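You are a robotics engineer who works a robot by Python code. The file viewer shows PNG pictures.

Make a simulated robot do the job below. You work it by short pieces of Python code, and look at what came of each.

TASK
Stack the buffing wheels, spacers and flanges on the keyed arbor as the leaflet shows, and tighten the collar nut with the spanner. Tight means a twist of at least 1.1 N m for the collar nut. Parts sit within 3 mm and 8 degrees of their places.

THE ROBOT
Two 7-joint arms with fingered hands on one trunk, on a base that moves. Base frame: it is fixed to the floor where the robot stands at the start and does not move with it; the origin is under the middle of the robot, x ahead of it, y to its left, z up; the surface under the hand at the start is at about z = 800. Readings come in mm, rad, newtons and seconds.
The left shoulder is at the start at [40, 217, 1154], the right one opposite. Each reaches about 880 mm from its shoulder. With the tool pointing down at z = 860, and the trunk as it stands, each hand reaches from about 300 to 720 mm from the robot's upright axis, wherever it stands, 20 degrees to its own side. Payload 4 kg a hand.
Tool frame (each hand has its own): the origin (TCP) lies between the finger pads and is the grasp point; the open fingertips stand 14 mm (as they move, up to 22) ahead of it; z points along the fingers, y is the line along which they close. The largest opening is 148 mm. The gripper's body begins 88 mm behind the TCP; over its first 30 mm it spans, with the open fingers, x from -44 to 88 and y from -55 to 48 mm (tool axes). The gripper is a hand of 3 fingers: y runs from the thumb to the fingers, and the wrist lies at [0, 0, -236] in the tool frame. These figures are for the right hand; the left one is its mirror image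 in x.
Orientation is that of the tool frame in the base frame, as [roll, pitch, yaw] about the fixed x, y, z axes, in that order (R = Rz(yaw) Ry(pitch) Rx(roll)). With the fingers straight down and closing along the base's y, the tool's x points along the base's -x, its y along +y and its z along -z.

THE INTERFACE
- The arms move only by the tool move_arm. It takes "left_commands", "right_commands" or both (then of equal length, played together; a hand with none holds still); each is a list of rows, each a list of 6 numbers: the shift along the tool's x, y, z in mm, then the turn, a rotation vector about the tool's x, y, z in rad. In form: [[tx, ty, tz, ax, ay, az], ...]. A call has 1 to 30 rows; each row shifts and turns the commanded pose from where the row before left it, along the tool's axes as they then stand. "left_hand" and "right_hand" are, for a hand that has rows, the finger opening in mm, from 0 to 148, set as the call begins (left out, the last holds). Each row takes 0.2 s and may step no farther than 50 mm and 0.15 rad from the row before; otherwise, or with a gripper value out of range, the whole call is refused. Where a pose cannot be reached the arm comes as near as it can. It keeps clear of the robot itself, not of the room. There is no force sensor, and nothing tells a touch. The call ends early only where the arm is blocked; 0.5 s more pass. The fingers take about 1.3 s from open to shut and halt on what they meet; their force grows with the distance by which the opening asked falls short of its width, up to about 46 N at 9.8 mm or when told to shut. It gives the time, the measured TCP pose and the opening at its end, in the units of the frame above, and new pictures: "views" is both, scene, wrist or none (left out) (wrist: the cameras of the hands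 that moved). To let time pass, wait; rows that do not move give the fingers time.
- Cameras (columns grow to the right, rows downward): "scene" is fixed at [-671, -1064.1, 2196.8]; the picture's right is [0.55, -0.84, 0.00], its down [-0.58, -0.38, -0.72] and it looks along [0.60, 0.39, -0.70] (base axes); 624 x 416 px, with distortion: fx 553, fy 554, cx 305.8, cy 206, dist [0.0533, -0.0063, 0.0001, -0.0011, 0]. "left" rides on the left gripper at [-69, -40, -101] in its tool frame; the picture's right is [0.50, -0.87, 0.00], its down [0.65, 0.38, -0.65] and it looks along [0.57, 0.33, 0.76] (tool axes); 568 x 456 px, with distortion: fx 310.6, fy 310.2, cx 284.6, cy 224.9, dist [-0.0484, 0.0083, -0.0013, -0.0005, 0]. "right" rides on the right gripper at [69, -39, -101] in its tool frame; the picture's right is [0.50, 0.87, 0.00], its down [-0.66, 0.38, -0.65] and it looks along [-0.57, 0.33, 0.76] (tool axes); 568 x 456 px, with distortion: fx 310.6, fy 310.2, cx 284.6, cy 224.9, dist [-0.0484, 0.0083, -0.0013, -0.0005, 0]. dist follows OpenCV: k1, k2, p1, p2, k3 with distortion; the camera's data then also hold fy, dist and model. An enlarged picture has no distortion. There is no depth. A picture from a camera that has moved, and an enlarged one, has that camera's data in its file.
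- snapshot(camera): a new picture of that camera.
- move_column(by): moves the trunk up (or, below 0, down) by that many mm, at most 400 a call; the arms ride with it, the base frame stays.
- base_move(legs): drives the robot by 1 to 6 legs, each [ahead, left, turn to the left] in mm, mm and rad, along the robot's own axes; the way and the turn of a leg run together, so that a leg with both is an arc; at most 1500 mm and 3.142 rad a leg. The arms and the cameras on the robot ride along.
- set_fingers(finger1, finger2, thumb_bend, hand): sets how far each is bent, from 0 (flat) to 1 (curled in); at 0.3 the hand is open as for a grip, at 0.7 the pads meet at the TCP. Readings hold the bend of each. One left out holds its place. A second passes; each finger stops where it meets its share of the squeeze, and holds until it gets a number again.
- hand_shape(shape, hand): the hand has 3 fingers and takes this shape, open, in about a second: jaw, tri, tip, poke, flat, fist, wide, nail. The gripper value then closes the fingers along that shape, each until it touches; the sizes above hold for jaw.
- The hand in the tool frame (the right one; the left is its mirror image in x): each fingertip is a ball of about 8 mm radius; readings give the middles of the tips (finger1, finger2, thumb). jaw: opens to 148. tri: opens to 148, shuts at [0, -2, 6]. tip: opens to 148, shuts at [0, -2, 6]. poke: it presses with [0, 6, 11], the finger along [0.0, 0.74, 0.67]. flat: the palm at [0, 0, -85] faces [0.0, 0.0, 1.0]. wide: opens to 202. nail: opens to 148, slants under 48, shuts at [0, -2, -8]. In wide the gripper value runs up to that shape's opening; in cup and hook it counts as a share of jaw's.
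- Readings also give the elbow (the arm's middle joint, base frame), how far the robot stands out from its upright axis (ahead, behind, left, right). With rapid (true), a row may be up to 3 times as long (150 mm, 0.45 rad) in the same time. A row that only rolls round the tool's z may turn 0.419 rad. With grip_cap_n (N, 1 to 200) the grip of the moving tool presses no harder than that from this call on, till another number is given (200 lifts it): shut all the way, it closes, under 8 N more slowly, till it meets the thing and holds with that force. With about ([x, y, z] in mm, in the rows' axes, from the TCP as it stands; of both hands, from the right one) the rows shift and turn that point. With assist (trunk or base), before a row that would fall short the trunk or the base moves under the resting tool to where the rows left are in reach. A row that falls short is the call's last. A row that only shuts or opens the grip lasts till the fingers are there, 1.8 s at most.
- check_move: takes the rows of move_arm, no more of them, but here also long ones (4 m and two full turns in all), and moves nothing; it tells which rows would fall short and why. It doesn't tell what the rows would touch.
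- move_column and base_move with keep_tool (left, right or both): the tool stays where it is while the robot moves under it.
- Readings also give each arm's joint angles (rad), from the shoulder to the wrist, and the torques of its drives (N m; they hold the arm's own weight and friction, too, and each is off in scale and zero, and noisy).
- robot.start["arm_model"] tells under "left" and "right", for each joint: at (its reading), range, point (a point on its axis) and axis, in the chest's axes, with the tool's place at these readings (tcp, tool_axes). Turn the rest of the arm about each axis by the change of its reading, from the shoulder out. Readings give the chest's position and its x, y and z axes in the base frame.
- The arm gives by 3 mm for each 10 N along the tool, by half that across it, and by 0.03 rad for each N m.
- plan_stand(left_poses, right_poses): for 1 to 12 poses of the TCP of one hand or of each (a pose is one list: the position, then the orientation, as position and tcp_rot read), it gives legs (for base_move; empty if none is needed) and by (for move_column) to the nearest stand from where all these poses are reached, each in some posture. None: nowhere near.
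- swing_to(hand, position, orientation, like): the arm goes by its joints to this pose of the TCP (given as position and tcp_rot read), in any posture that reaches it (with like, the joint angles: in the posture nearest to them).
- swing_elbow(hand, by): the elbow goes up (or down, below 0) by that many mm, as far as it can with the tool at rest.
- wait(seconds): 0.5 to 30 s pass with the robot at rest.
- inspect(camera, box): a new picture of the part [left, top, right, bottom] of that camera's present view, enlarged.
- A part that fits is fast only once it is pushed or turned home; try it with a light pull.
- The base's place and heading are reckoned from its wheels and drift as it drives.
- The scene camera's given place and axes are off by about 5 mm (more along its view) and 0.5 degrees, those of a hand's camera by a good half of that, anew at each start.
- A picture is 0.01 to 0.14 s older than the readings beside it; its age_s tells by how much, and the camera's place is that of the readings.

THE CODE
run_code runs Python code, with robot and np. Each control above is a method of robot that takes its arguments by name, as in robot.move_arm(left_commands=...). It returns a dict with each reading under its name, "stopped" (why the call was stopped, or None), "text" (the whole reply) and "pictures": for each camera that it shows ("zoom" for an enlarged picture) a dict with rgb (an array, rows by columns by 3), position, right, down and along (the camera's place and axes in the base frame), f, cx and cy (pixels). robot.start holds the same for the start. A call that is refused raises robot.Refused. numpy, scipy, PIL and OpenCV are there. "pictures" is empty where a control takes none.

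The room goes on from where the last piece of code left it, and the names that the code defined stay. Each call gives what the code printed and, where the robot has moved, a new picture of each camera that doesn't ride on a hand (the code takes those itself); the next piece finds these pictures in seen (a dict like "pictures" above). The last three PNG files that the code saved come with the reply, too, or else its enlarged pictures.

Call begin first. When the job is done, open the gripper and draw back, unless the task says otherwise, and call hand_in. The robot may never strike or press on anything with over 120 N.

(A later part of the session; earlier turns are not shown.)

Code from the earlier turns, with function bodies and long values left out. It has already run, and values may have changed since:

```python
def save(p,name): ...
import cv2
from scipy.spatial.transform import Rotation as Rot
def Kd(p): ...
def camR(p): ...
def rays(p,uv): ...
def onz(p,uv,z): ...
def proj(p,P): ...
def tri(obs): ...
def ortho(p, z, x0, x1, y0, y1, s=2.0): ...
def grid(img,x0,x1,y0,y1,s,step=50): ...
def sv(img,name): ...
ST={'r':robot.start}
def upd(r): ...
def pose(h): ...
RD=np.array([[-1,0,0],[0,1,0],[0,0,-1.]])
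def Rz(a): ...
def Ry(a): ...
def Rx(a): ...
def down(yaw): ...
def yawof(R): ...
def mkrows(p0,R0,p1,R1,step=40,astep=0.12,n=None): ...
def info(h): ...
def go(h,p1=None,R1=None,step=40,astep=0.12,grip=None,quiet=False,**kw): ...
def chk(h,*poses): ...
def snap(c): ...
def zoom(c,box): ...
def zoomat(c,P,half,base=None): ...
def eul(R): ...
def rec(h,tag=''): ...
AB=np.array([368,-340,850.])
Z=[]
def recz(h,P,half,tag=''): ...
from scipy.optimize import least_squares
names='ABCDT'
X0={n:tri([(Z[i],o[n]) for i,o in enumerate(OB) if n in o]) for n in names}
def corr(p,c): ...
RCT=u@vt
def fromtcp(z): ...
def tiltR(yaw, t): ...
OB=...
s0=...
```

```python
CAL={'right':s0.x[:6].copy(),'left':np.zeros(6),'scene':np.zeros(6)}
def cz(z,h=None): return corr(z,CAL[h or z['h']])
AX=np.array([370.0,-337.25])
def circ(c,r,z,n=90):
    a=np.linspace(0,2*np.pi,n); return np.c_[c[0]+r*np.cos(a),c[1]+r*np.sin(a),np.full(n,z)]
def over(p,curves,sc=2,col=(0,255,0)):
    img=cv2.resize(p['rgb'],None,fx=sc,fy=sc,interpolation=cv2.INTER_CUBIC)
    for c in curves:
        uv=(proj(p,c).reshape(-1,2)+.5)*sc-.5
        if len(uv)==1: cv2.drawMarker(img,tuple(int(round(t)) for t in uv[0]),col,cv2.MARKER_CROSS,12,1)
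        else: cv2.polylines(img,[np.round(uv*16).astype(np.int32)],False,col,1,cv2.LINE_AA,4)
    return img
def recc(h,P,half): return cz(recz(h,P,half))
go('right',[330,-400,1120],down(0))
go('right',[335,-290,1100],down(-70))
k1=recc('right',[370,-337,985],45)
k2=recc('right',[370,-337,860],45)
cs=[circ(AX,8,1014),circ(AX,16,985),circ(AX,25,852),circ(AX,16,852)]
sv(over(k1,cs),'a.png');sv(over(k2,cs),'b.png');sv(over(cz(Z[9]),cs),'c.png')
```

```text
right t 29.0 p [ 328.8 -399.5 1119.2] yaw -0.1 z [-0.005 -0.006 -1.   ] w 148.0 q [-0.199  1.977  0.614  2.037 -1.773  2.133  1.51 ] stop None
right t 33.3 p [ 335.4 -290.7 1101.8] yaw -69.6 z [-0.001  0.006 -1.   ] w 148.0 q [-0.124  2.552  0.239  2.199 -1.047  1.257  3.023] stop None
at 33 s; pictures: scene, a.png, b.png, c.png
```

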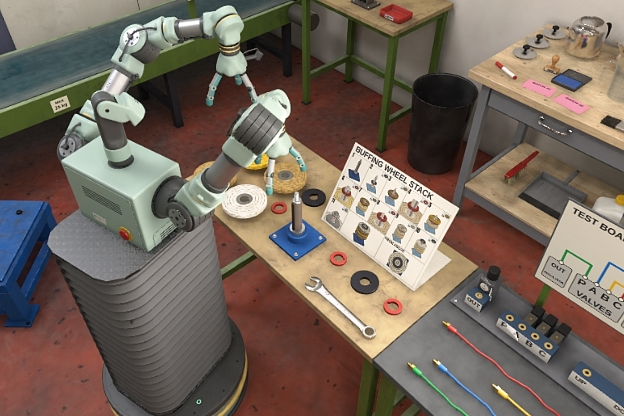

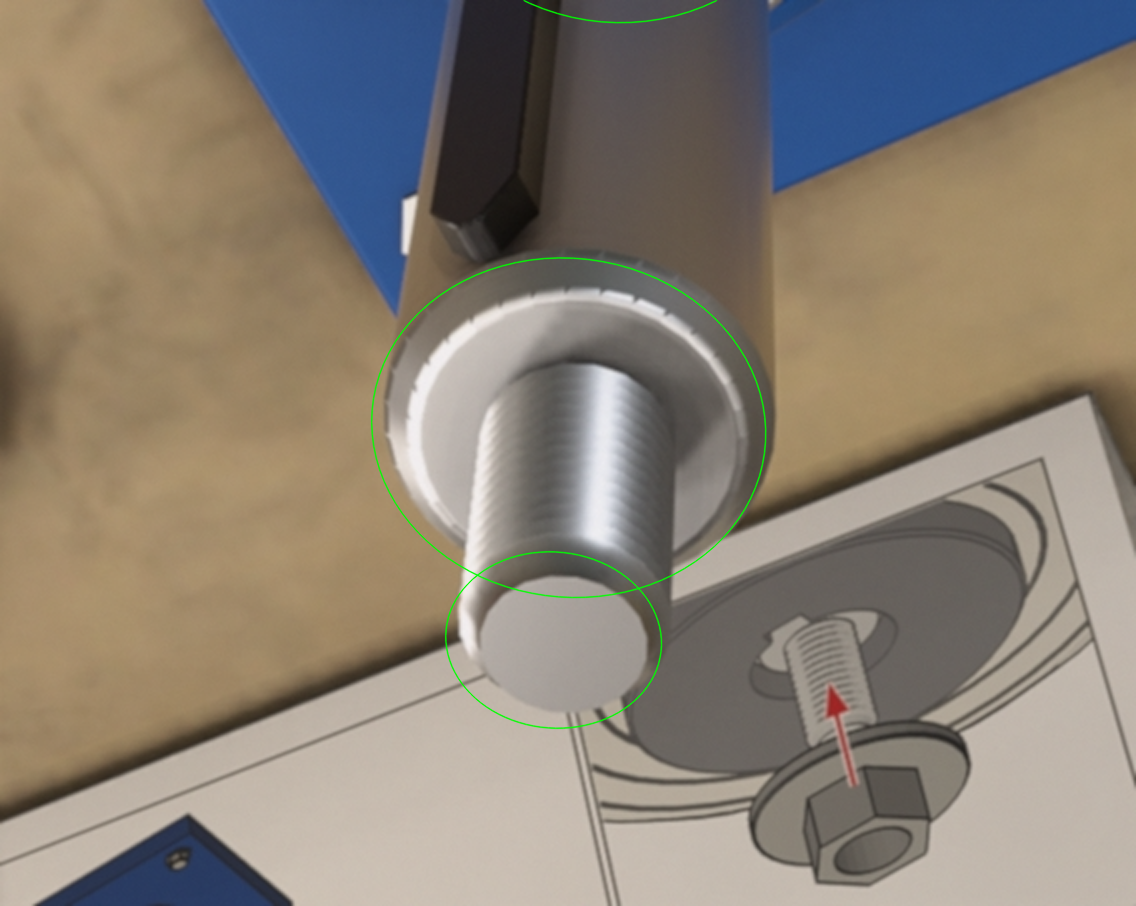

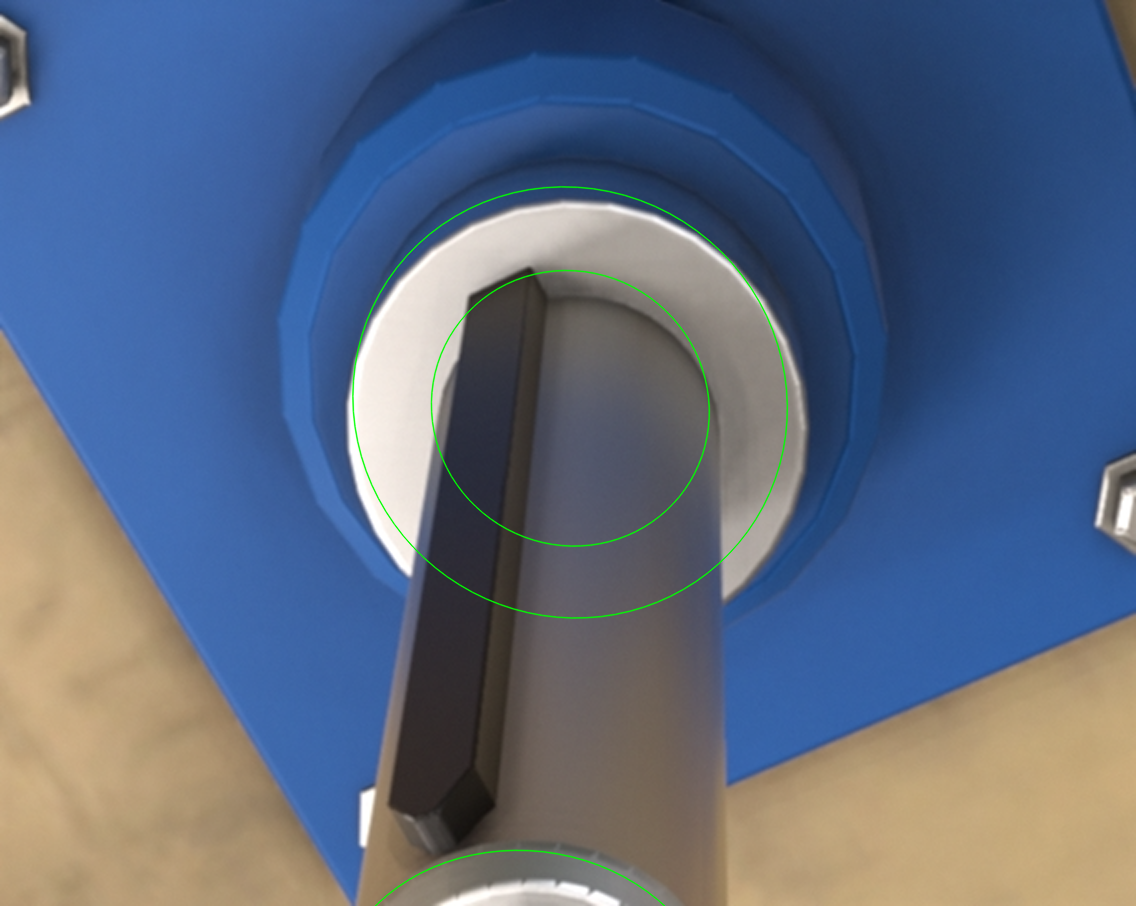

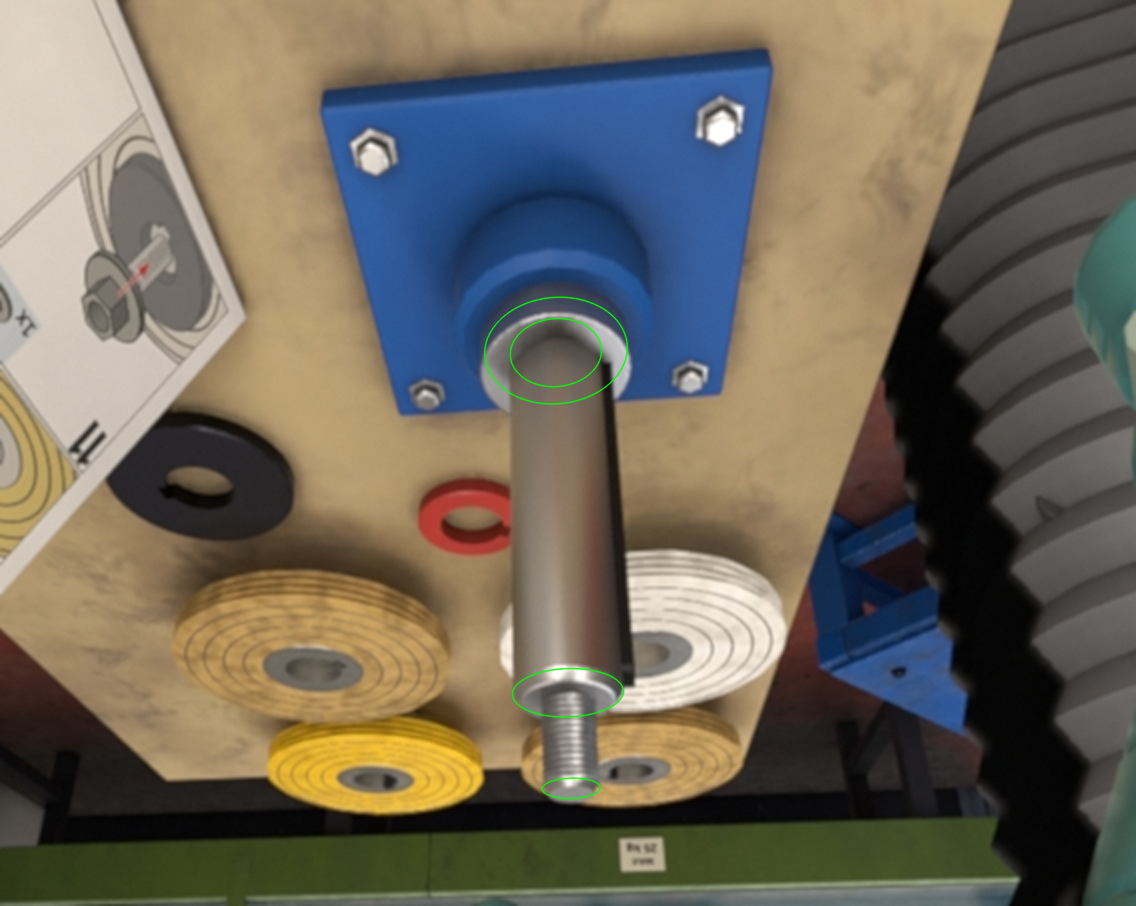

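```python
def px(u,v,sc=2): return ((u+.5)/sc-.5,(v+.5)/sc-.5)
def fitc(P):
    P=np.array(P)[:,:2]; A=np.c_[2*P,np.ones(len(P))]; s=np.linalg.lstsq(A,(P**2).sum(1),rcond=None)[0]
    return s[:2],np.sqrt(s[2]+s[0]**2+s[1]**2)
for z in (858,860,862):
    c,r=fitc([onz(k2,px(*q),z) for q in [(347,420),(570,201),(808,420),(410,575),(725,598),(410,270),(740,265)]])
    a=onz(k2,px(470,297),z)[:2]-c;b=onz(k2,px(530,268),z)[:2]-c
    print(z,c,r,np.linalg.norm(a-b),np.linalg.norm((a+b)/2),np.degrees(np.arctan2(*(a+b)[::-1])))
print(tri([(k2,px(577,425)),(cz(Z[9]),px(556,366))]))
c,r=fitc([onz(k1,px(*q),987) for q in [(408,425),(580,290),(745,430),(470,535),(690,545),(460,325),(700,340)]]);print(c,r)
# key's top corners: take them at radius 20
for q in [(432,212),(517,173),(447,222),(473,213)]:
    for z in (972,975,978,981):
        a=onz(k1,px(*q),z)[:2]-c; print(q,z,np.linalg.norm(a).round(1),np.degrees(np.arctan2(a[1],a[0])).round(1),end=' | ')
    print()
go('right',[330,-400,1120],down(0))
go('right',[330,-560,1050],down(-10))
p=cz(rec('right')); save(p,'a.png')
b=(180,480,-800,-420)
sv(grid(ortho(p,809,*b,2.5),*b,2.5,50),'b.png')
```

```text
858 [ 371.027 -336.65 ] 26.01901780746064 7.439122898970293 18.950888198581733 166.46400010651556
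860 [ 370.468 -336.1  ] 25.86815817540742 7.395990473617901 18.841009953298528 166.4640001065152
862 [ 369.908 -335.551] 25.717298543362705 7.352858048265549 18.731131708014054 166.46400010650683
(array([ 370.226, -336.273,  856.942]), array([0.076, 0.076]))
[ 369.837 -336.   ] 13.466445921963846
(432, 212) 972 17.1 -174.5 | (432, 212) 975 18.1 -178.7 | (432, 212) 978 19.1 177.5 | (432, 212) 981 20.2 174.1 | 
(517, 173) 972 16.4 158.3 | (517, 173) 975 17.8 156.1 | (517, 173) 978 19.2 154.3 | (517, 173) 981 20.7 152.7 | 
(447, 222) 972 15.7 -175.2 | (447, 222) 975 16.6 -179.7 | (447, 222) 978 17.7 176.2 | (447, 222) 981 18.9 172.7 | 
(473, 213) 972 14.9 176.6 | (473, 213) 975 16.0 172.5 | (473, 213) 978 17.3 169.0 | (473, 213) 981 18.6 165.9 | 
right t 36.8 p [ 330.4 -398.8 1118.6] yaw -0.4 z [ 0.003  0.004 -1.   ] w 148.0 q [ 0.024  2.253  0.143  2.04  -1.395  1.677  1.522] stop None
right t 38.4 p [ 327.5 -559.9 1052.2] yaw -10.0 z [-0.002  0.003 -1.   ] w 148.0 q [ 0.127  2.082 -0.251  1.74  -1.588  1.674  1.267] stop None
at 38 s; pictures: scene, a.png, b.png
```

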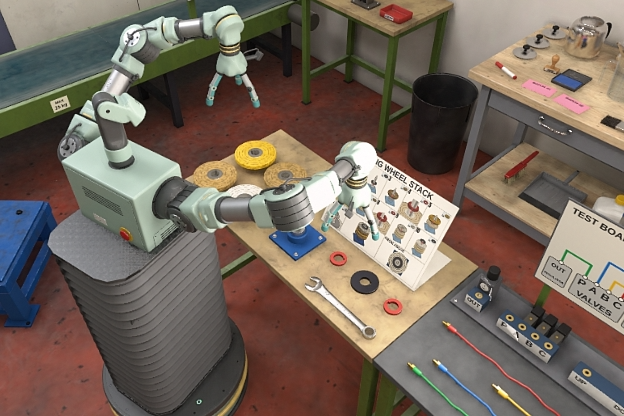

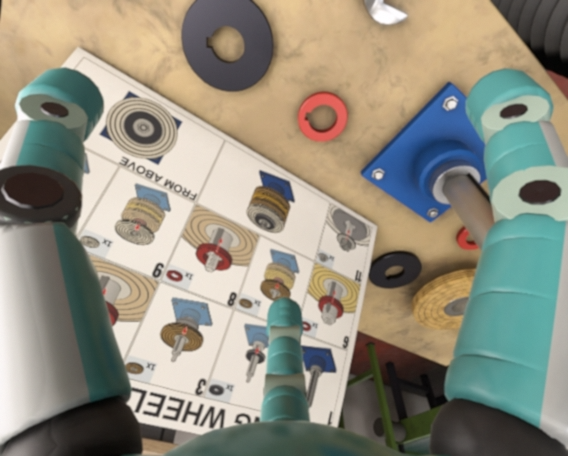

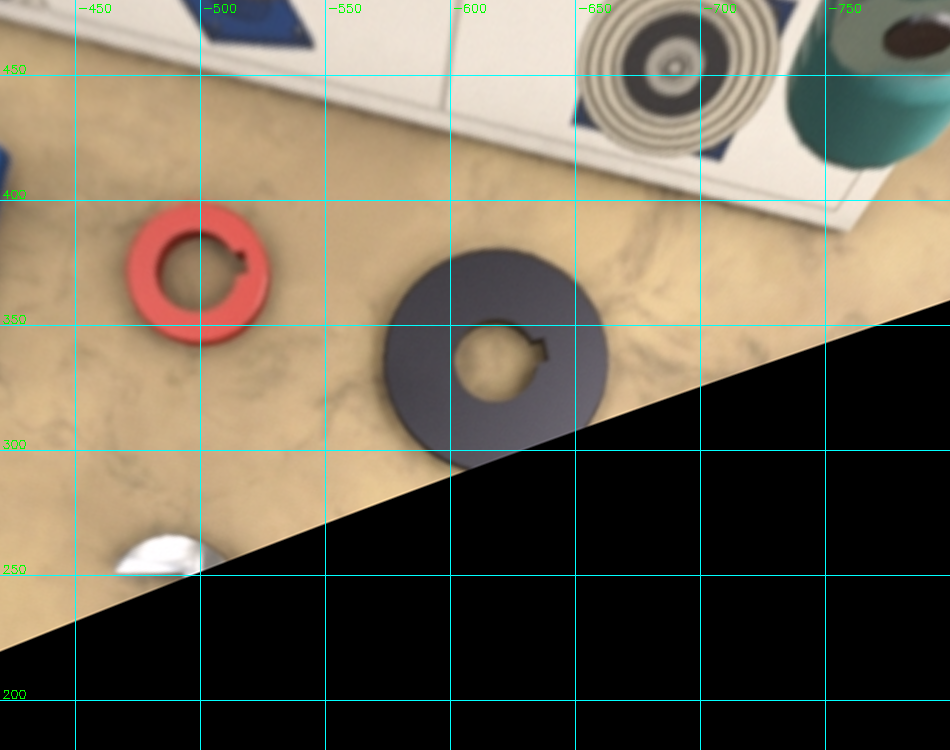

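```python
go('right',[330,-560,1080],tiltR(-45,-25))
p=cz(rec('right')); sv(p['rgb'][::-1,::-1].copy(),'a.png')
z=zoom('right',[110,60,460,340]); sv(z['rgb'][::-1,::-1].copy(),'b.png')
```

```text
right t 40.3 p [ 330.4 -560.4 1078.8] yaw -44.6 z [ 0.411 -0.113 -0.905] w 148.0 q [ 0.709  2.087 -0.609  2.04  -1.723  1.34   2.159] stop None
at 40 s; pictures: scene, a.png, b.png
```

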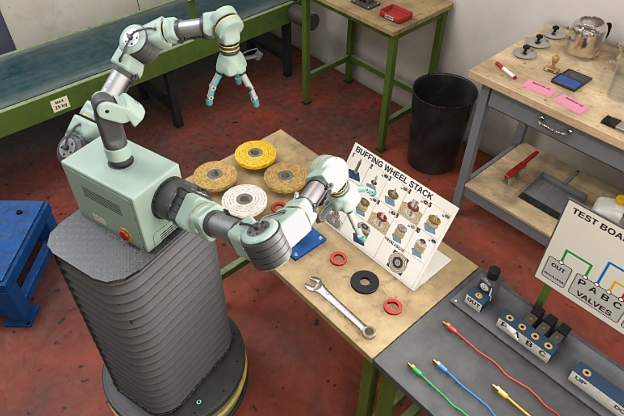

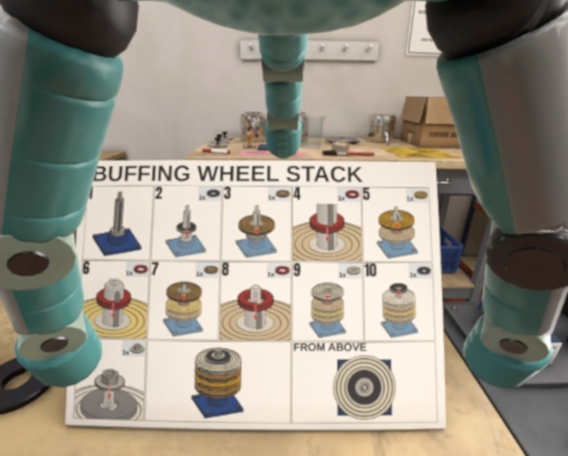

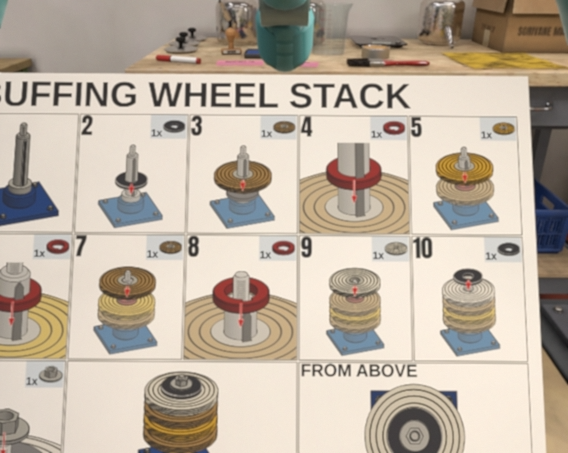

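```python
def zf(box):
    x0,y0,x1,y1=box
    z=zoom('right',[568-x1,456-y1,568-x0,456-y0]); return z['rgb'][::-1,::-1].copy()
sv(np.hstack([zf([148,183,295,262]),zf([290,183,437,262])]),'a.png')
sv(np.hstack([zf([145,260,295,342]),zf([290,260,440,342])]),'b.png')
sv(np.hstack([zf([168,340,268,422]),zf([315,340,415,422])]),'c.png')
```

```text
at 40 s; pictures: a.png, b.png, c.png
```

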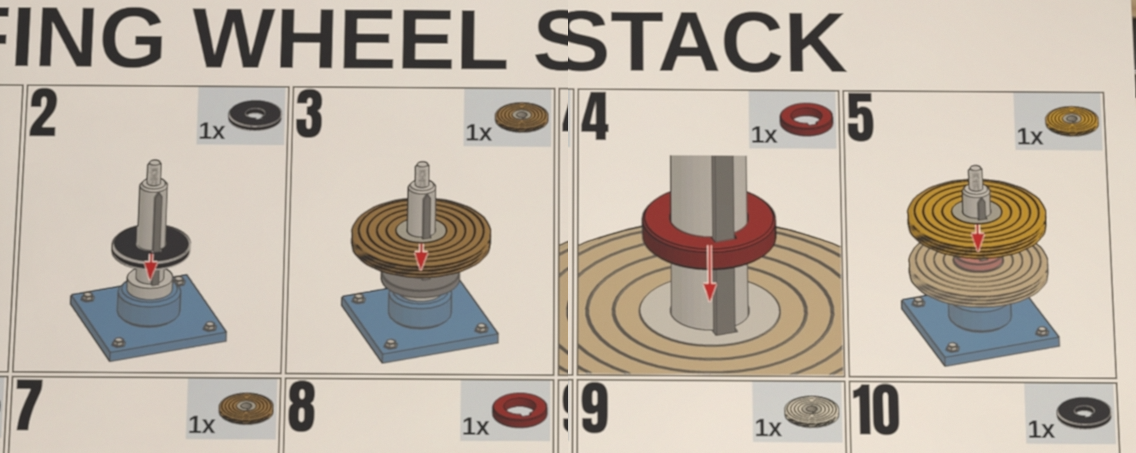

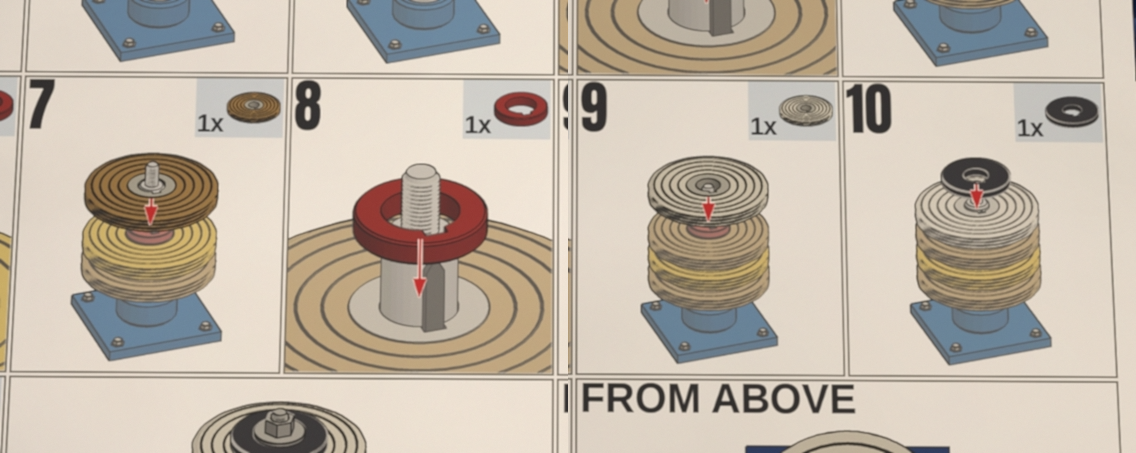

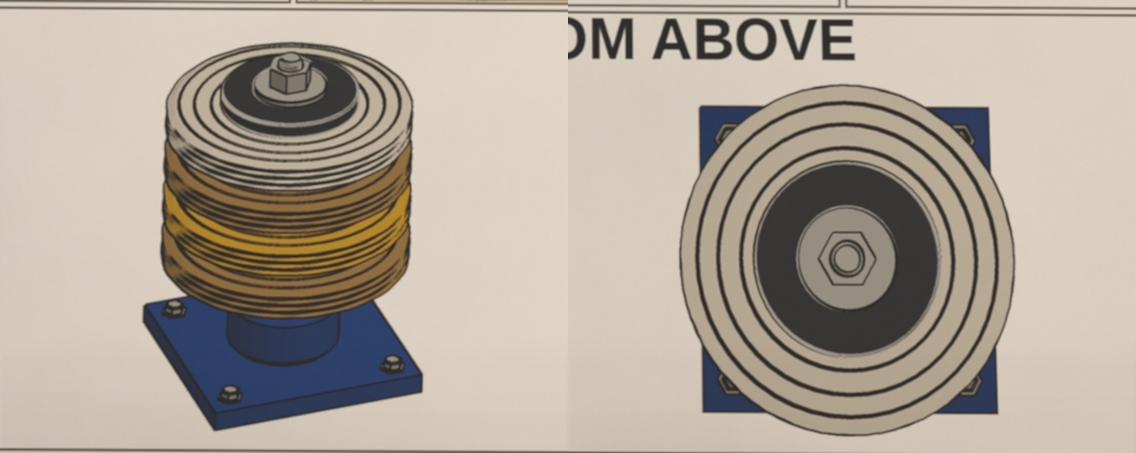

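```python
print(tri([(cz(Z[2]),(108,304)),(cz(Z[3]),(73,133)),(cz(Z[7]),(93,190)),(cz(Z[9]),(122,158)),(cz(Z[10]),(92,248))]))
go('right',[320,-600,1080],down(0))
def grip(h,w,n=1,**kw):
    r=upd(robot.move_arm(**{h+'_commands':[[0]*6]*n,h+'_hand':w},**kw)); return r
def tips(h):
    r=ST['r']; t=np.array(r[h+'_fingertips']); print('w',r[h+'_grip_width'],'bend',r[h+'_bend'],'r',np.hypot(t[:,0],t[:,1]),'z',t[:,2]); return t
for w in (130,110,90,70,56,40,24):
    grip('right',w); tips('right')
    if w==56: save(snap('right'),'a.png')
upd(robot.hand_shape(shape='wide',hand='right'));tips('right')
for w in (190,180,170,160,150):
    grip('right',w); tips('right')
save(snap('right'),'b.png')
upd(robot.hand_shape(shape='jaw',hand='right'));tips('right')
```

```text
(array([ 490.747, -353.68 ,  808.368]), array([1.203, 1.096, 1.725, 1.487, 0.704]))
right t 42.5 p [ 320.5 -598.9 1079.2] yaw -0.3 z [-0.002  0.002 -1.   ] w 148.0 q [ 0.126  2.131 -0.293  1.58  -1.545  1.735  0.895] stop None
w 125.9 bend [0.35, 0.35, 0.37] r [72.114 71.399 72.004] z [6.5 6.5 5.9]
w 107.0 bend [0.41, 0.41, 0.42] r [62.106 62.466 62.904] z [6.1 6.8 6.2]
w 88.8 bend [0.46, 0.46, 0.46] r [52.021 52.231 53.5  ] z [6.1 5.9 5.9]
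w 69.3 bend [0.51, 0.51, 0.51] r [42.718 42.73  43.117] z [5.4 5.8 6. ]
w 55.4 bend [0.56, 0.56, 0.55] r [34.954 35.397 34.802] z [5.7 5.3 5.8]
w 38.2 bend [0.6, 0.6, 0.6] r [27.628 26.67  27.906] z [7.  5.3 6.1]
w 24.0 bend [0.65, 0.65, 0.64] r [18.197 18.745 20.202] z [5.6 4.7 5.8]
w 169.5 bend [0.05, 0.05, 0.32] r [110.403 109.153 102.6  ] z [-11.2 -10.7  -7.7]
w 190.8 bend [0.12, 0.12, 0.06] r [103.61  103.1   102.401] z [-8.  -8.3 -9.2]
w 180.4 bend [0.19, 0.19, 0.12] r [94.534 95.275 96.6  ] z [-3.8 -4.  -3.8]
w 167.2 bend [0.23, 0.23, 0.17] r [90.831 90.88  92.601] z [ 0.1  0.1 -0.1]
w 151.9 bend [0.27, 0.27, 0.31] r [84.48 85.5  86.  ] z [2.4 2.4 3.2]
w 145.6 bend [0.3, 0.3, 0.31] r [81.808 81.455 82.5  ] z [5.5 6.  5.8]
w 147.3 bend [0.29, 0.29, 0.31] r [83.252 82.958 82.3  ] z [5.5 6.  5.9]
at 59 s; pictures: scene, a.png, b.png
```

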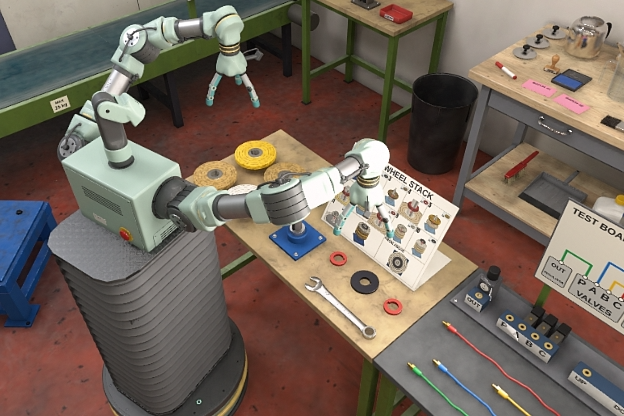

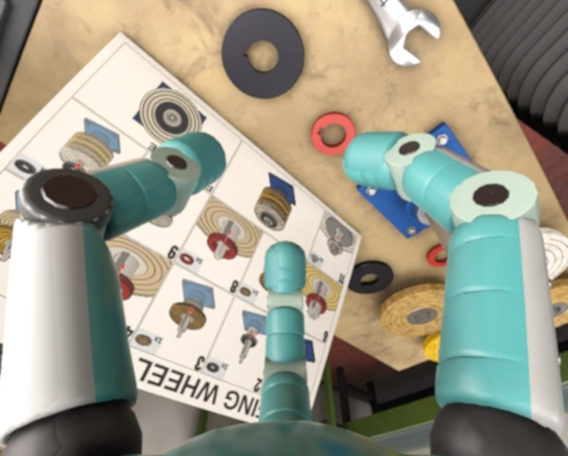

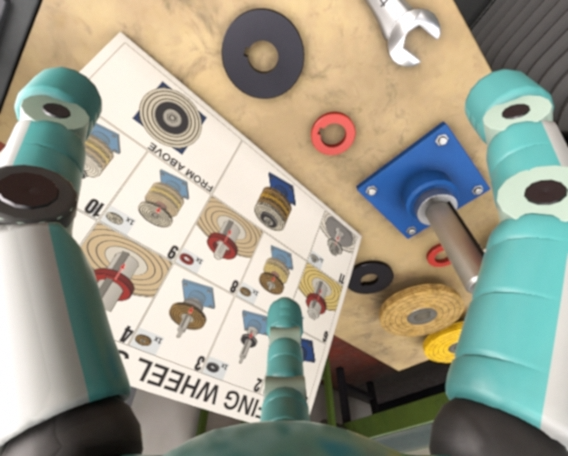

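```python
def gray(i): return cv2.cvtColor(i,cv2.COLOR_RGB2GRAY).astype(np.float32)
def hp(g,s=8): return cv2.GaussianBlur(g,(0,0),1.5)-cv2.GaussianBlur(g,(0,0),s)
def sweep(ps,b,zs,s=2):
    out=[]
    for z in zs:
        gs=[hp(gray(ortho(p,z,*b,s)))[8:-8,8:-8] for p in ps]
        gs=[(g-g.mean())/g.std() for g in gs]
        out.append(np.mean([np.mean(gs[i]*gs[j]) for i in range(len(gs)) for j in range(i)]))
    return np.array(out)
zs=np.arange(792,815,1.)
for idx,b in [((2,3,7,10,6),(255,285,-350,-290)),((0,2,3,4,5,6,7,10),(445,475,-350,-310)),((2,3,4,6,7,10),(330,400,-460,-425))]:
    o=sweep([cz(Z[i]) for i in idx],b,zs); print(zs[o.argmax()],o.round(2))
F1=np.array([336,-618.])
go('right',[336,-618,980],down(60))
f1=recc('right',[336,-618,809],60)
go('right',[336,-618,980],down(150))
f2=recc('right',[336,-618,809],60)
b=(276,396,-678,-558)
sv(np.hstack([grid(ortho(f,809,*b,5),*b,5,20) for f in (f1,f2)]),'a.png')
sv(np.hstack([f1['rgb'],f2['rgb']]),'b.png')
```

```text
803.0 [0.45 0.49 0.52 0.57 0.61 0.66 0.7  0.73 0.77 0.79 0.81 0.82 0.81 0.79 0.76 0.72 0.67 0.62 0.57 0.51 0.46 0.41 0.36]
805.0 [0.19 0.23 0.26 0.31 0.35 0.4  0.45 0.5  0.55 0.59 0.62 0.64 0.65 0.66 0.65 0.63 0.6  0.57 0.53 0.49 0.46 0.43 0.4 ]
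803.0 [0.06 0.07 0.08 0.1  0.11 0.13 0.14 0.16 0.17 0.18 0.19 0.19 0.19 0.18 0.18 0.17 0.15 0.14 0.12 0.11 0.09 0.08 0.06]
right t 61.0 p [ 336.4 -617.5  981.5] yaw 60.0 z [-0.     0.001 -1.   ] w 147.3 q [ 0.026  1.957 -0.3    1.576 -1.634  1.562 -0.049] stop None
right t 64.2 p [ 336.9 -618.8  979.5] yaw 150.3 z [ 0.001  0.    -1.   ] w 147.3 q [ 0.     1.983 -0.314  1.578 -1.59   1.52  -1.614] stop None
at 64 s; pictures: scene, a.png, b.png
```

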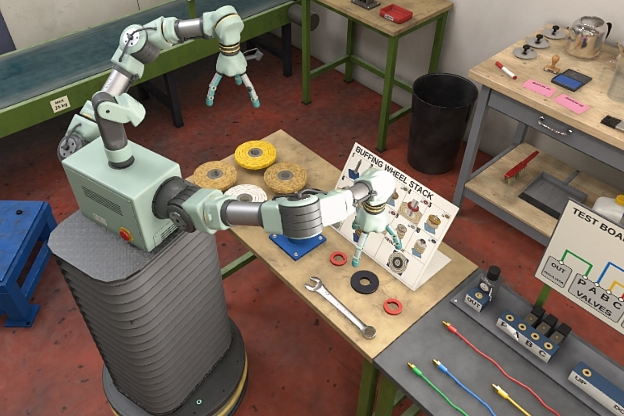

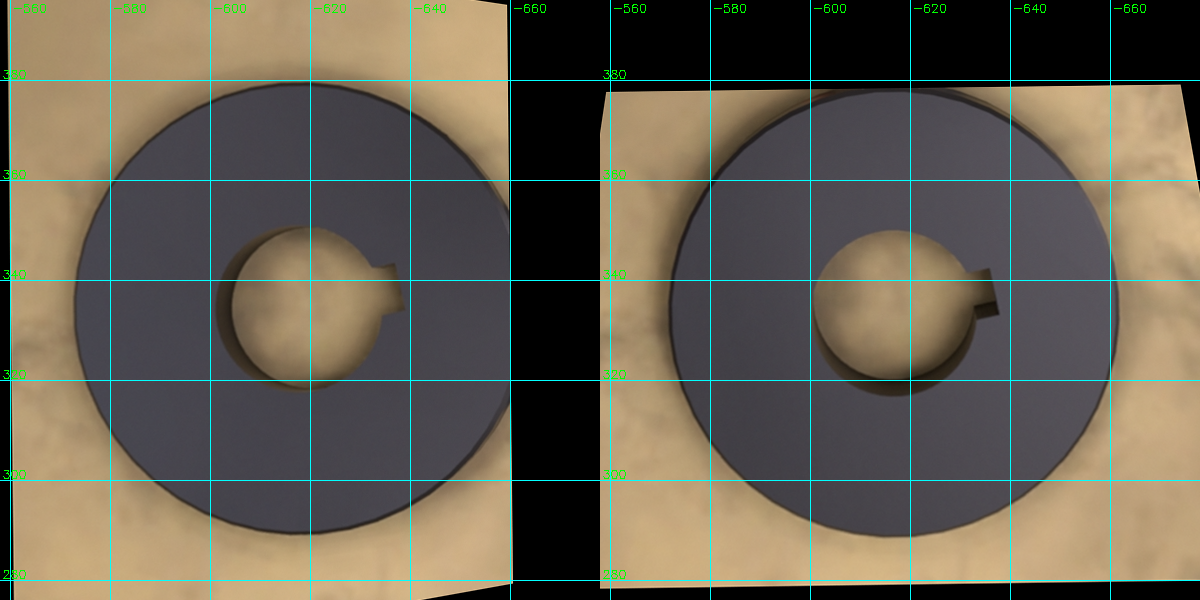

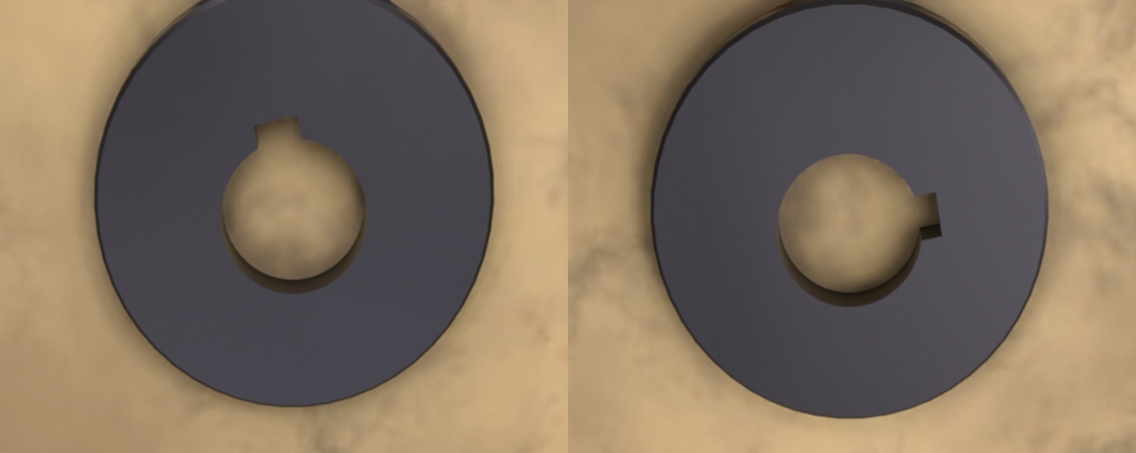

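```python
def phase(a,b):
    (dx,dy),_=cv2.phaseCorrelate(gray(a['rgb']),gray(b['rgb']),cv2.createHanningWindow(a['rgb'].shape[1::-1],cv2.CV_32F)); return np.array([dx,dy])
box=[200,20,370,156]
a0=zoom('right',box)
for i in range(7):
    rows=[[0]*6] if i<3 else [[0,0,-5,0,0,0],[0,0,5,0,0,0]]
    upd(robot.move_arm(right_commands=rows)); a=zoom('right',box); p,R=pose('right')
    print(p,round(yawof(R),2),R[:,2],'cam',a['position'],a['along'],phase(a0,a)*270/a['f'],ST['r']['right_joint torques'])
```

```text
[ 336.9 -618.9  979.6] 150.21 [ 0.001  0.    -1.   ] cam [ 417.2 -617.6 1080.5] [-0.655 -0.    -0.756] [-0.012 -0.017] [6.64, 16.88, 5.47, -2.62, 0.03, -0.06, 0.06]
[ 336.9 -618.9  979.6] 150.21 [ 0.001  0.    -1.   ] cam [ 417.2 -617.7 1080.5] [-0.655  0.    -0.756] [-0.088 -0.013] [6.7, 16.68, 5.5, -2.36, 0.07, -0.04, 0.04]
[ 336.9 -618.9  979.6] 149.92 [-0.001  0.001 -1.   ] cam [ 417.2 -617.7 1080.5] [-0.655  0.001 -0.756] [-0.059 -0.   ] [6.92, 16.64, 5.41, -2.48, 0.05, -0.09, 0.0]
[ 337.  -618.9  979.7] 149.92 [-0.001  0.001 -1.   ] cam [ 416.5 -618.8 1080.8] [-0.654 -0.002 -0.756] [-0.29 -0.52] [6.85, 16.3, 5.18, -2.16, 0.0, -0.16, 0.03]
[ 337.  -618.7  980.1] 150.03 [-0.001  0.001 -1.   ] cam [ 416.5 -618.6 1081.2] [-0.654 -0.002 -0.756] [-0.132 -0.682] [7.26, 16.24, 5.34, -2.23, 0.01, -0.14, 0.04]
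[ 337.  -618.6  980.9] 149.92 [-0.003 -0.    -1.   ] cam [ 416.7 -619.4 1081.2] [-0.655 -0.001 -0.755] [-0.567 -0.539] [7.24, 16.28, 5.4, -2.11, -0.01, -0.18, 0.04]
[ 335.6 -618.8  980.2] 149.92 [-0.001  0.001 -1.   ] cam [ 415.2 -618.8 1080.8] [-0.655 -0.    -0.756] [-0.72  -1.197] [6.26, 16.22, 5.67, -2.33, 0.0, -0.17, 0.05]
at 69 s; pictures: scene, 137_zoom.png, 139_zoom.png, 141_zoom.png
```

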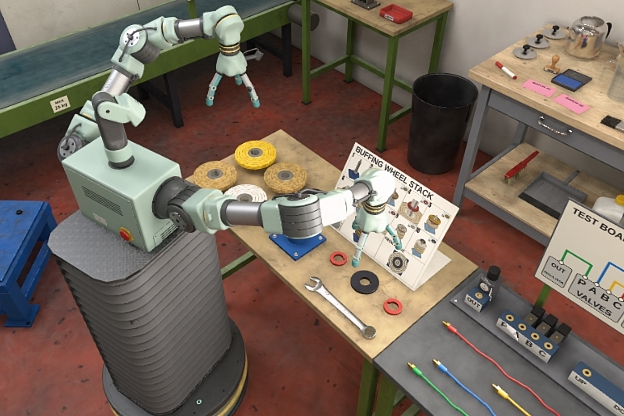

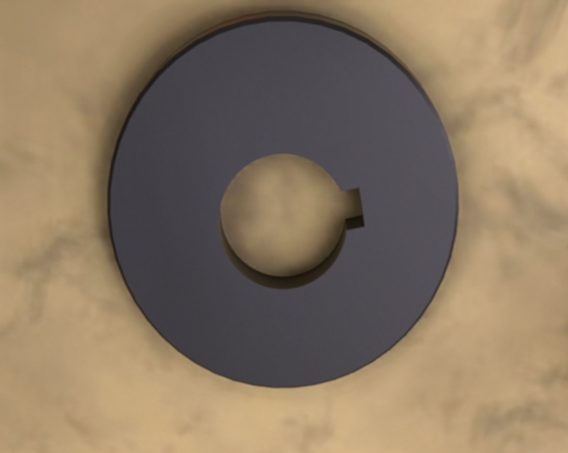

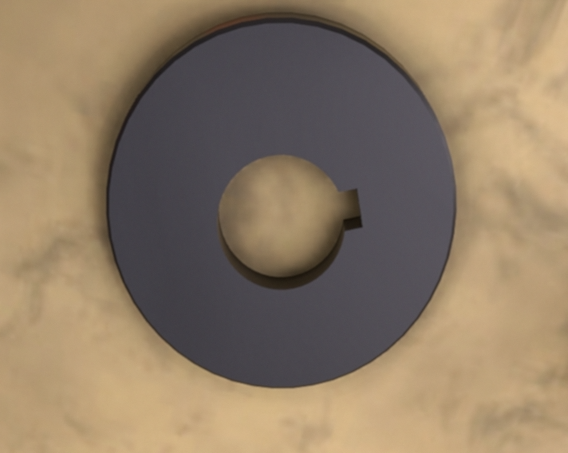

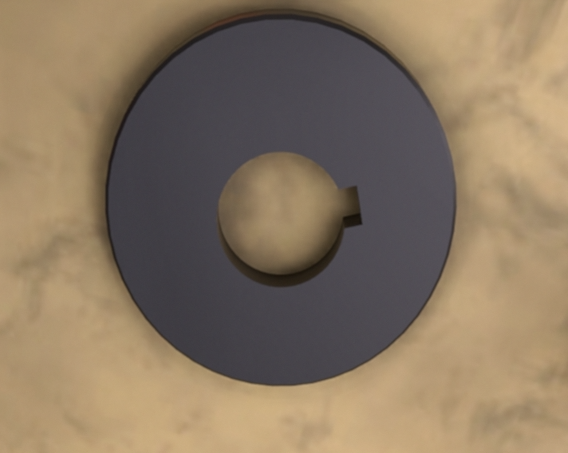

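```python
def rel(h,d,dyaw=0,step=40,astep=0.12,quiet=False,**kw):
    p,R=pose(h); return go(h,p+np.array(d,float),Rz(dyaw)@R,step=step,astep=astep,quiet=quiet,**kw)
def tq(h): return np.array(ST['r'][h+'_joint torques'])
F1=np.array([334.3,-617.3])
go('right',[*F1,870],down(150),grip=112)
go('right',[*F1,835],down(150),step=15)
f=recc('right',[*F1,810],130)
sv(over(f,[circ(F1,45,810.5),circ(F1,16.5,810.5)]),'a.png')
p0,_=pose('right');zc=p0[2]
for dz in (8,5,3,2,2,2):
    rel('right',[0,0,-dz],quiet=True);zc-=dz
    print(round(zc,1),pose('right')[0],tq('right'),np.array(ST['r']['right_fingertips'])[:,2],ST['r']['stopped'])
    if pose('right')[0][2]-zc>1.8: break
save(snap('right'),'b.png')
```

```text
right t 69.8 p [ 334.7 -614.6  869.8] yaw 149.9 z [-0.003 -0.    -1.   ] w 103.8 q [-0.119  1.789 -0.3    1.609 -1.738  1.356 -1.459] stop None
right t 71.6 p [ 336.4 -619.8  835. ] yaw 150.6 z [ 0.009 -0.001 -1.   ] w 109.3 q [-0.215  1.714 -0.229  1.576 -1.792  1.318 -1.456] stop None
827.0 [ 334.8 -621.1  827.3] [ 6.64 16.34  5.78 -1.34 -0.04  0.    0.03] [6.8 6.4 5.8] None
822.0 [ 336.4 -621.4  821.9] [ 7.5  16.34  6.07 -1.01 -0.03 -0.03  0.05] [6.8 6.4 5.8] None
819.0 [ 335.5 -621.6  819.3] [ 7.37 16.93  5.6  -0.95  0.14 -0.14  0.01] [6.8 6.4 5.8] None
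817.0 [ 335.  -620.3  816.6] [ 7.15 16.66  5.83 -0.77  0.05 -0.13  0.04] [6.8 6.4 5.8] None
815.0 [ 335.1 -620.5  814. ] [ 6.69 16.06  5.49 -0.67  0.   -0.2   0.05] [6.8 6.4 5.8] None
813.0 [ 336.3 -620.7  813.9] [ 5.77 15.12  4.97 -0.5  -0.03 -0.04  0.08] [6.8 5.8 5.8] None
at 75 s; pictures: scene, a.png, b.png
```

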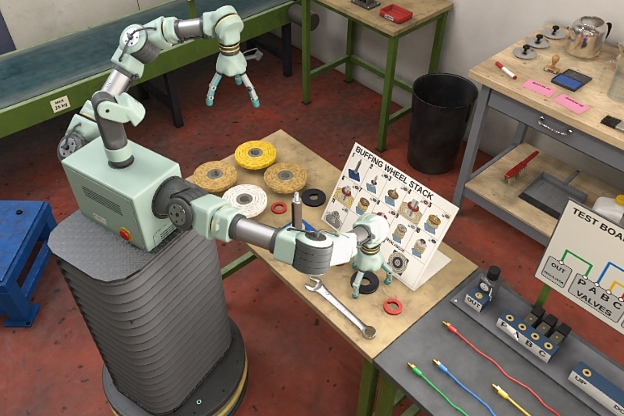

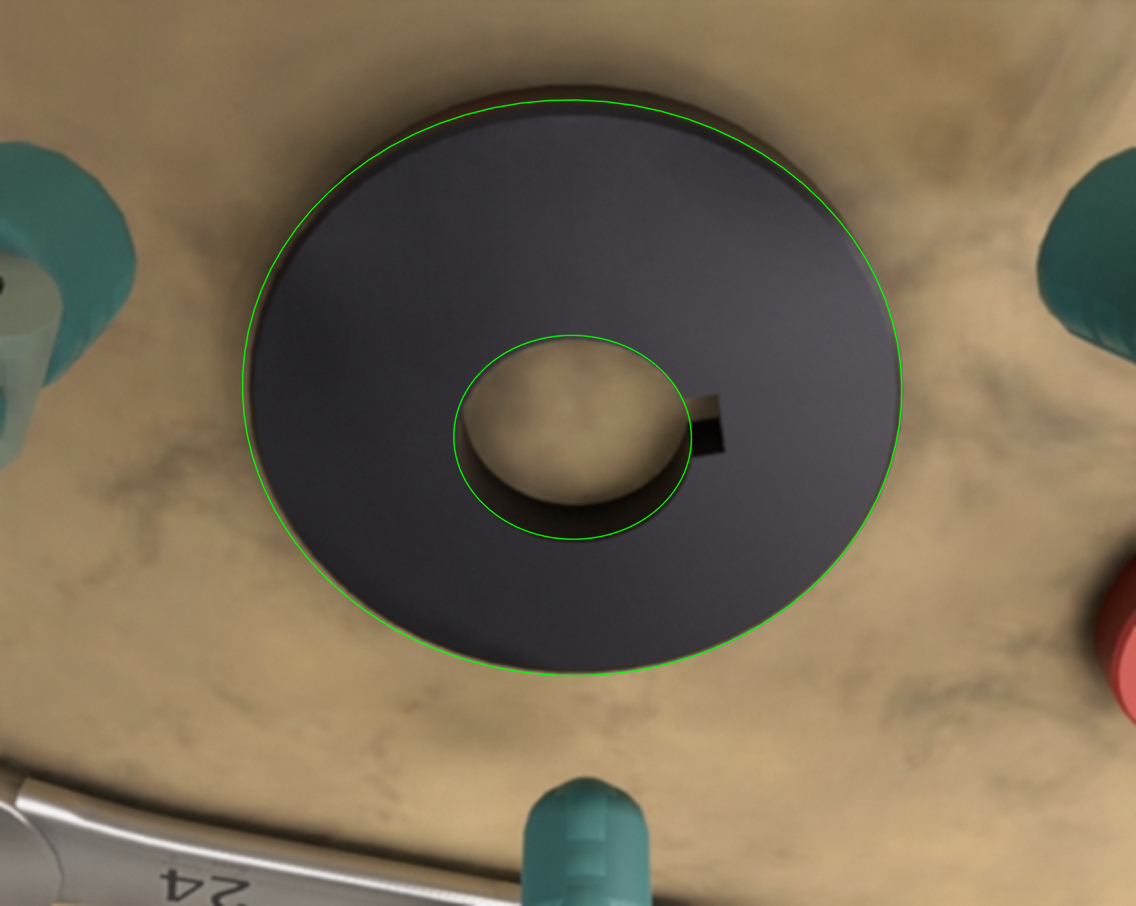

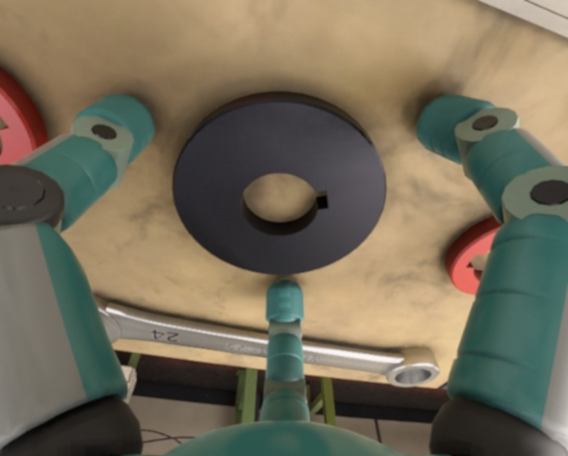

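```python
CMD={}
def sync(h): CMD[h]=pose(h)
def send(h,rows,grip=None,**kw):
    for i in range(0,len(rows),30):
        a={h+'_commands':rows[i:i+30]}
        if grip is not None: a[h+'_hand']=grip
        r=upd(robot.move_arm(**a,**kw))
        p,R=CMD[h]
        for w in rows[i:i+30]:
            p=p+R@np.array(w[:3]);R=R@Rot.from_rotvec(w[3:]).as_matrix()
        CMD[h]=(p,R)
        pm,Rm=pose(h)
        if r['stopped'] or np.linalg.norm(pm-p)>15 or Rot.from_matrix(R.T@Rm).magnitude()>0.08:
            print('!! OFF',r['stopped'],pm-p,Rot.from_matrix(Rm@R.T).as_rotvec()); print(r['text'][:300]); sync(h); return False
    return True
def err(h):
    pm,Rm=pose(h);p,R=CMD[h]; return pm-p,np.degrees(Rot.from_matrix(Rm@R.T).as_rotvec())
def info(h):
    r=ST['r'];p,R=pose(h);e=err(h)
    print(h[0],'t',r['time'],'p',p.round(1),'yaw %.1f'%yawof(R),'err',e[0].round(1),e[1].round(1),'w',r[h+'_grip_width'],'q',np.array(r[h+'_joint angles']).round(2))
def go(h,p1=None,R1=None,step=30,astep=0.12,grip=None,quiet=False,settle=1,**kw):
    p0,R0=CMD[h]
    if p1 is None:p1=p0
    if R1 is None:R1=R0
    rows=mkrows(p0,R0,p1,R1,step,astep)+[[0.]*6]*settle
    ok=send(h,rows,grip,**kw)
    if not quiet or not ok: info(h)
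    if not ok: raise RuntimeError('move fell short')
def rel(h,d,dyaw=0,**kw):
    p,R=CMD[h]; go(h,p+np.array(d,float),Rz(dyaw)@R,**kw)
def goyaw(h,p1,yaw0,yaw1,**kw):
    # long turns, in the stated sense
    p0,_=CMD[h]; n=int(np.ceil(abs(yaw1-yaw0)/150)) or 1
    for i in range(1,n+1): go(h,p0+(np.array(p1)-p0)*i/n,down(yaw0+(yaw1-yaw0)*i/n),**kw)
def trim(h,k=1.0):
    # take the measured pose as the commanded one (free air only)
    e,a=err(h);p,R=CMD[h];CMD[h]=(p+k*e,Rot.from_rotvec(np.radians(a)*k).as_matrix()@R)
sync('right');sync('left')
CMD['right']=(np.array([335.5,-620.9,812.8]),CMD['right'][1])
go('right',[*F1,818],down(150),step=5)
go('right',[*F1,814.8],down(150),step=5)
grip('right',70,grip_cap_n=30);grip('right',70,2);tips('right');info('right')
save(snap('right'),'a.png')
rel('right',[0,0,24],step=6);tips('right')
save(snap('right'),'b.png')
```

```text
r t 76.2 p [ 334.2 -616.6  816.9] yaw 150.1 err [-0.1  0.7 -1.1] [0.1 0.1 0.1] w 109.4 q [-0.3   1.66 -0.12  1.57 -1.86  1.36 -1.44]
r t 76.8 p [ 335.1 -618.3  815.6] yaw 150.1 err [ 0.8 -1.   0.8] [0.1 0.1 0.1] w 109.4 q [-0.3   1.68 -0.14  1.57 -1.83  1.32 -1.44]
w 81.6 bend [0.48, 0.48, 0.48] r [49.342 49.402 49.   ] z [5.6 6.5 6.6]
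r t 78.6 p [ 335.2 -618.3  815.8] yaw 150.1 err [ 0.9 -1.   1. ] [ 0.  -0.   0.1] w 81.6 q [-0.3   1.68 -0.14  1.57 -1.83  1.32 -1.43]
r t 79.8 p [ 334.4 -617.2  838.1] yaw 150.1 err [ 0.1  0.1 -0.7] [0.1 0.1 0.1] w 81.7 q [-0.19  1.74 -0.26  1.59 -1.76  1.32 -1.44]
w 81.7 bend [0.48, 0.48, 0.48] r [49.043 49.402 49.   ] z [5.8 6.5 6.6]
at 80 s; pictures: scene, a.png, b.png
```

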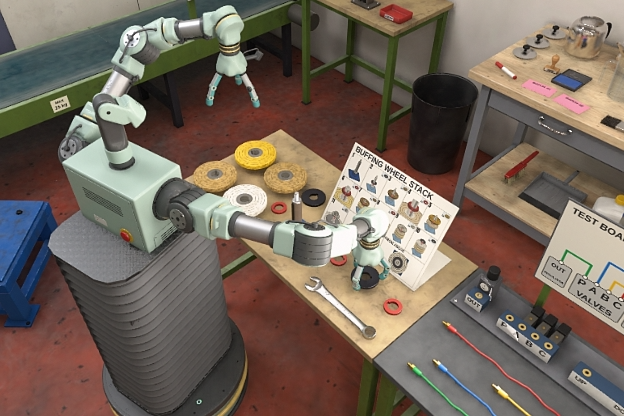

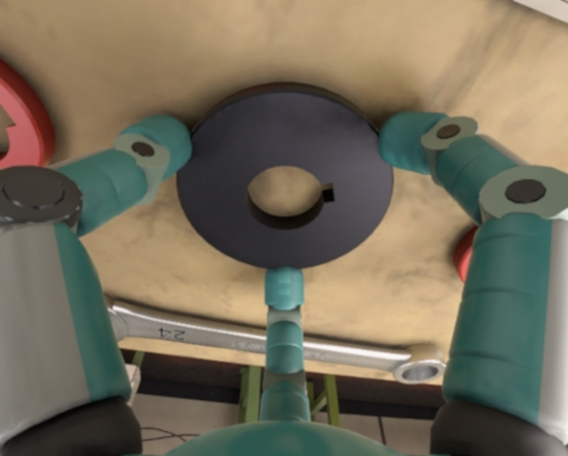

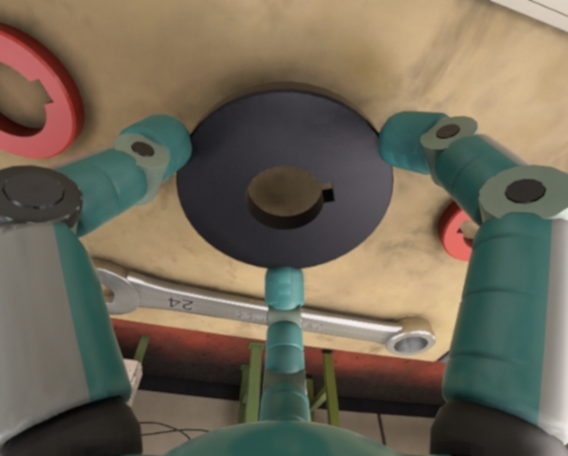

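```python
KEY=166.0
def oview(p,c,z,half,s):
    b=(c[0]-half,c[0]+half,c[1]-half,c[1]+half); return ortho(p,z,*b,s),b
def o2xy(b,s,u,v): return np.array([b[1]-(v+.5)/s,b[3]-(u+.5)/s])
def drawo(img,b,s,pts,col=(0,255,0)):
    pts=np.array(pts)[:,:2]; uv=np.c_[(b[3]-pts[:,1])*s-.5,(b[1]-pts[:,0])*s-.5]
    cv2.polylines(img,[np.round(uv*16).astype(np.int32)],False,col,1,cv2.LINE_AA,4); return img
def keyshape(c,ang,z,r=16.5,w=4.7,ro=20.4):
    a=np.radians(ang);u=np.array([np.cos(a),np.sin(a)]);v=np.array([-u[1],u[0]]);ri=np.sqrt(r*r-w*w)
    P=[c+ri*u+w*v,c+ro*u+w*v,c+ro*u-w*v,c+ri*u-w*v]; return np.c_[np.array(P),np.full(4,z)]
def sample(p,P):
    uv=proj(p,P.reshape(-1,3)).astype(np.float32); im=cv2.GaussianBlur(p['rgb'],(0,0),0.8).astype(np.float32)
    from scipy.ndimage import map_coordinates as mc
    return np.stack([mc(im[...,k],[uv[:,1],uv[:,0]],order=1,mode='nearest') for k in range(3)],-1).reshape(P.shape[:-1]+(3,))
def edgefit(p,c,r,z,win=2.5,angs=None,fixr=False,it=3):
    c=np.array(c[:2],float)
    a=np.radians(np.arange(0,360,3) if angs is None else angs)
    for k in range(it):
        rr=r+np.arange(-win,win+.01,0.1)
        P=np.stack([c[0]+np.outer(np.cos(a),rr),c[1]+np.outer(np.sin(a),rr),np.full((len(a),len(rr)),z)],-1)
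        I=sample(p,P); g=np.linalg.norm(I[:,4:]-I[:,:-4],axis=-1); j=g.argmax(1); gm=g.max(1)
        E=P[np.arange(len(a)),j+2,:2]; ok=gm>0.25*np.median(gm)
        fn=lambda x:(np.linalg.norm(E[ok]-x[:2],axis=1)-(r if fixr else x[2]))
        s=least_squares(fn,np.r_[c,r],loss='cauchy',f_scale=0.15); c=s.x[:2]
        if not fixr:r=s.x[2]
        win=max(1.0,win*0.6)
    return c,r,float(np.mean(np.abs(s.fun)<0.25))
rel('right',[0,0,20],step=20)
go('right',[334,-560,1045],down(150))
goyaw('right',[*AX,1045],150,34)
rel('right',[0,0,-8])
p,_=pose('right')
h=recc('right',p+[0,0,-10],70)
zt=p[2]-5.3
c,r,q=edgefit(h,p[:2],16.5,zt,3);print('bore',c,r,q,'off tcp',c-p[:2])
img=over(h,[circ(c,r,zt),keyshape(c,KEY,zt),circ(AX,6.2,1015),circ(AX,16,984.5)])
sv(img,'a.png')
```

```text
r t 80.8 p [ 333.2 -618.1  860. ] yaw 150.1 err [-1.1 -0.8  1.2] [0.1 0.1 0.1] w 81.6 q [-0.15  1.77 -0.3   1.6  -1.74  1.32 -1.45]
r t 83.8 p [ 334.5 -559.8 1047.3] yaw 150.1 err [0.5 0.2 2.3] [0.1 0.1 0.1] w 81.7 q [ 0.06  2.13 -0.27  1.74 -1.5   1.57 -1.51]
r t 87.9 p [ 370.1 -336.9 1045.7] yaw 33.9 err [0.1 0.3 0.7] [ 0.1 -0.1 -0.1] w 81.7 q [-0.31  2.36  0.27  2.14 -1.33  1.28  1.28]
r t 88.6 p [ 372.1 -337.2 1036.4] yaw 33.7 err [ 2.1  0.  -0.6] [ 0.   0.1 -0.3] w 81.7 q [-0.33  2.35  0.26  2.15 -1.34  1.26  1.3 ]
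bore [ 372.384 -334.976] 16.946733458459036 0.8559322033898306 off tcp [0.284 2.224]
at 89 s; pictures: scene, a.png
```

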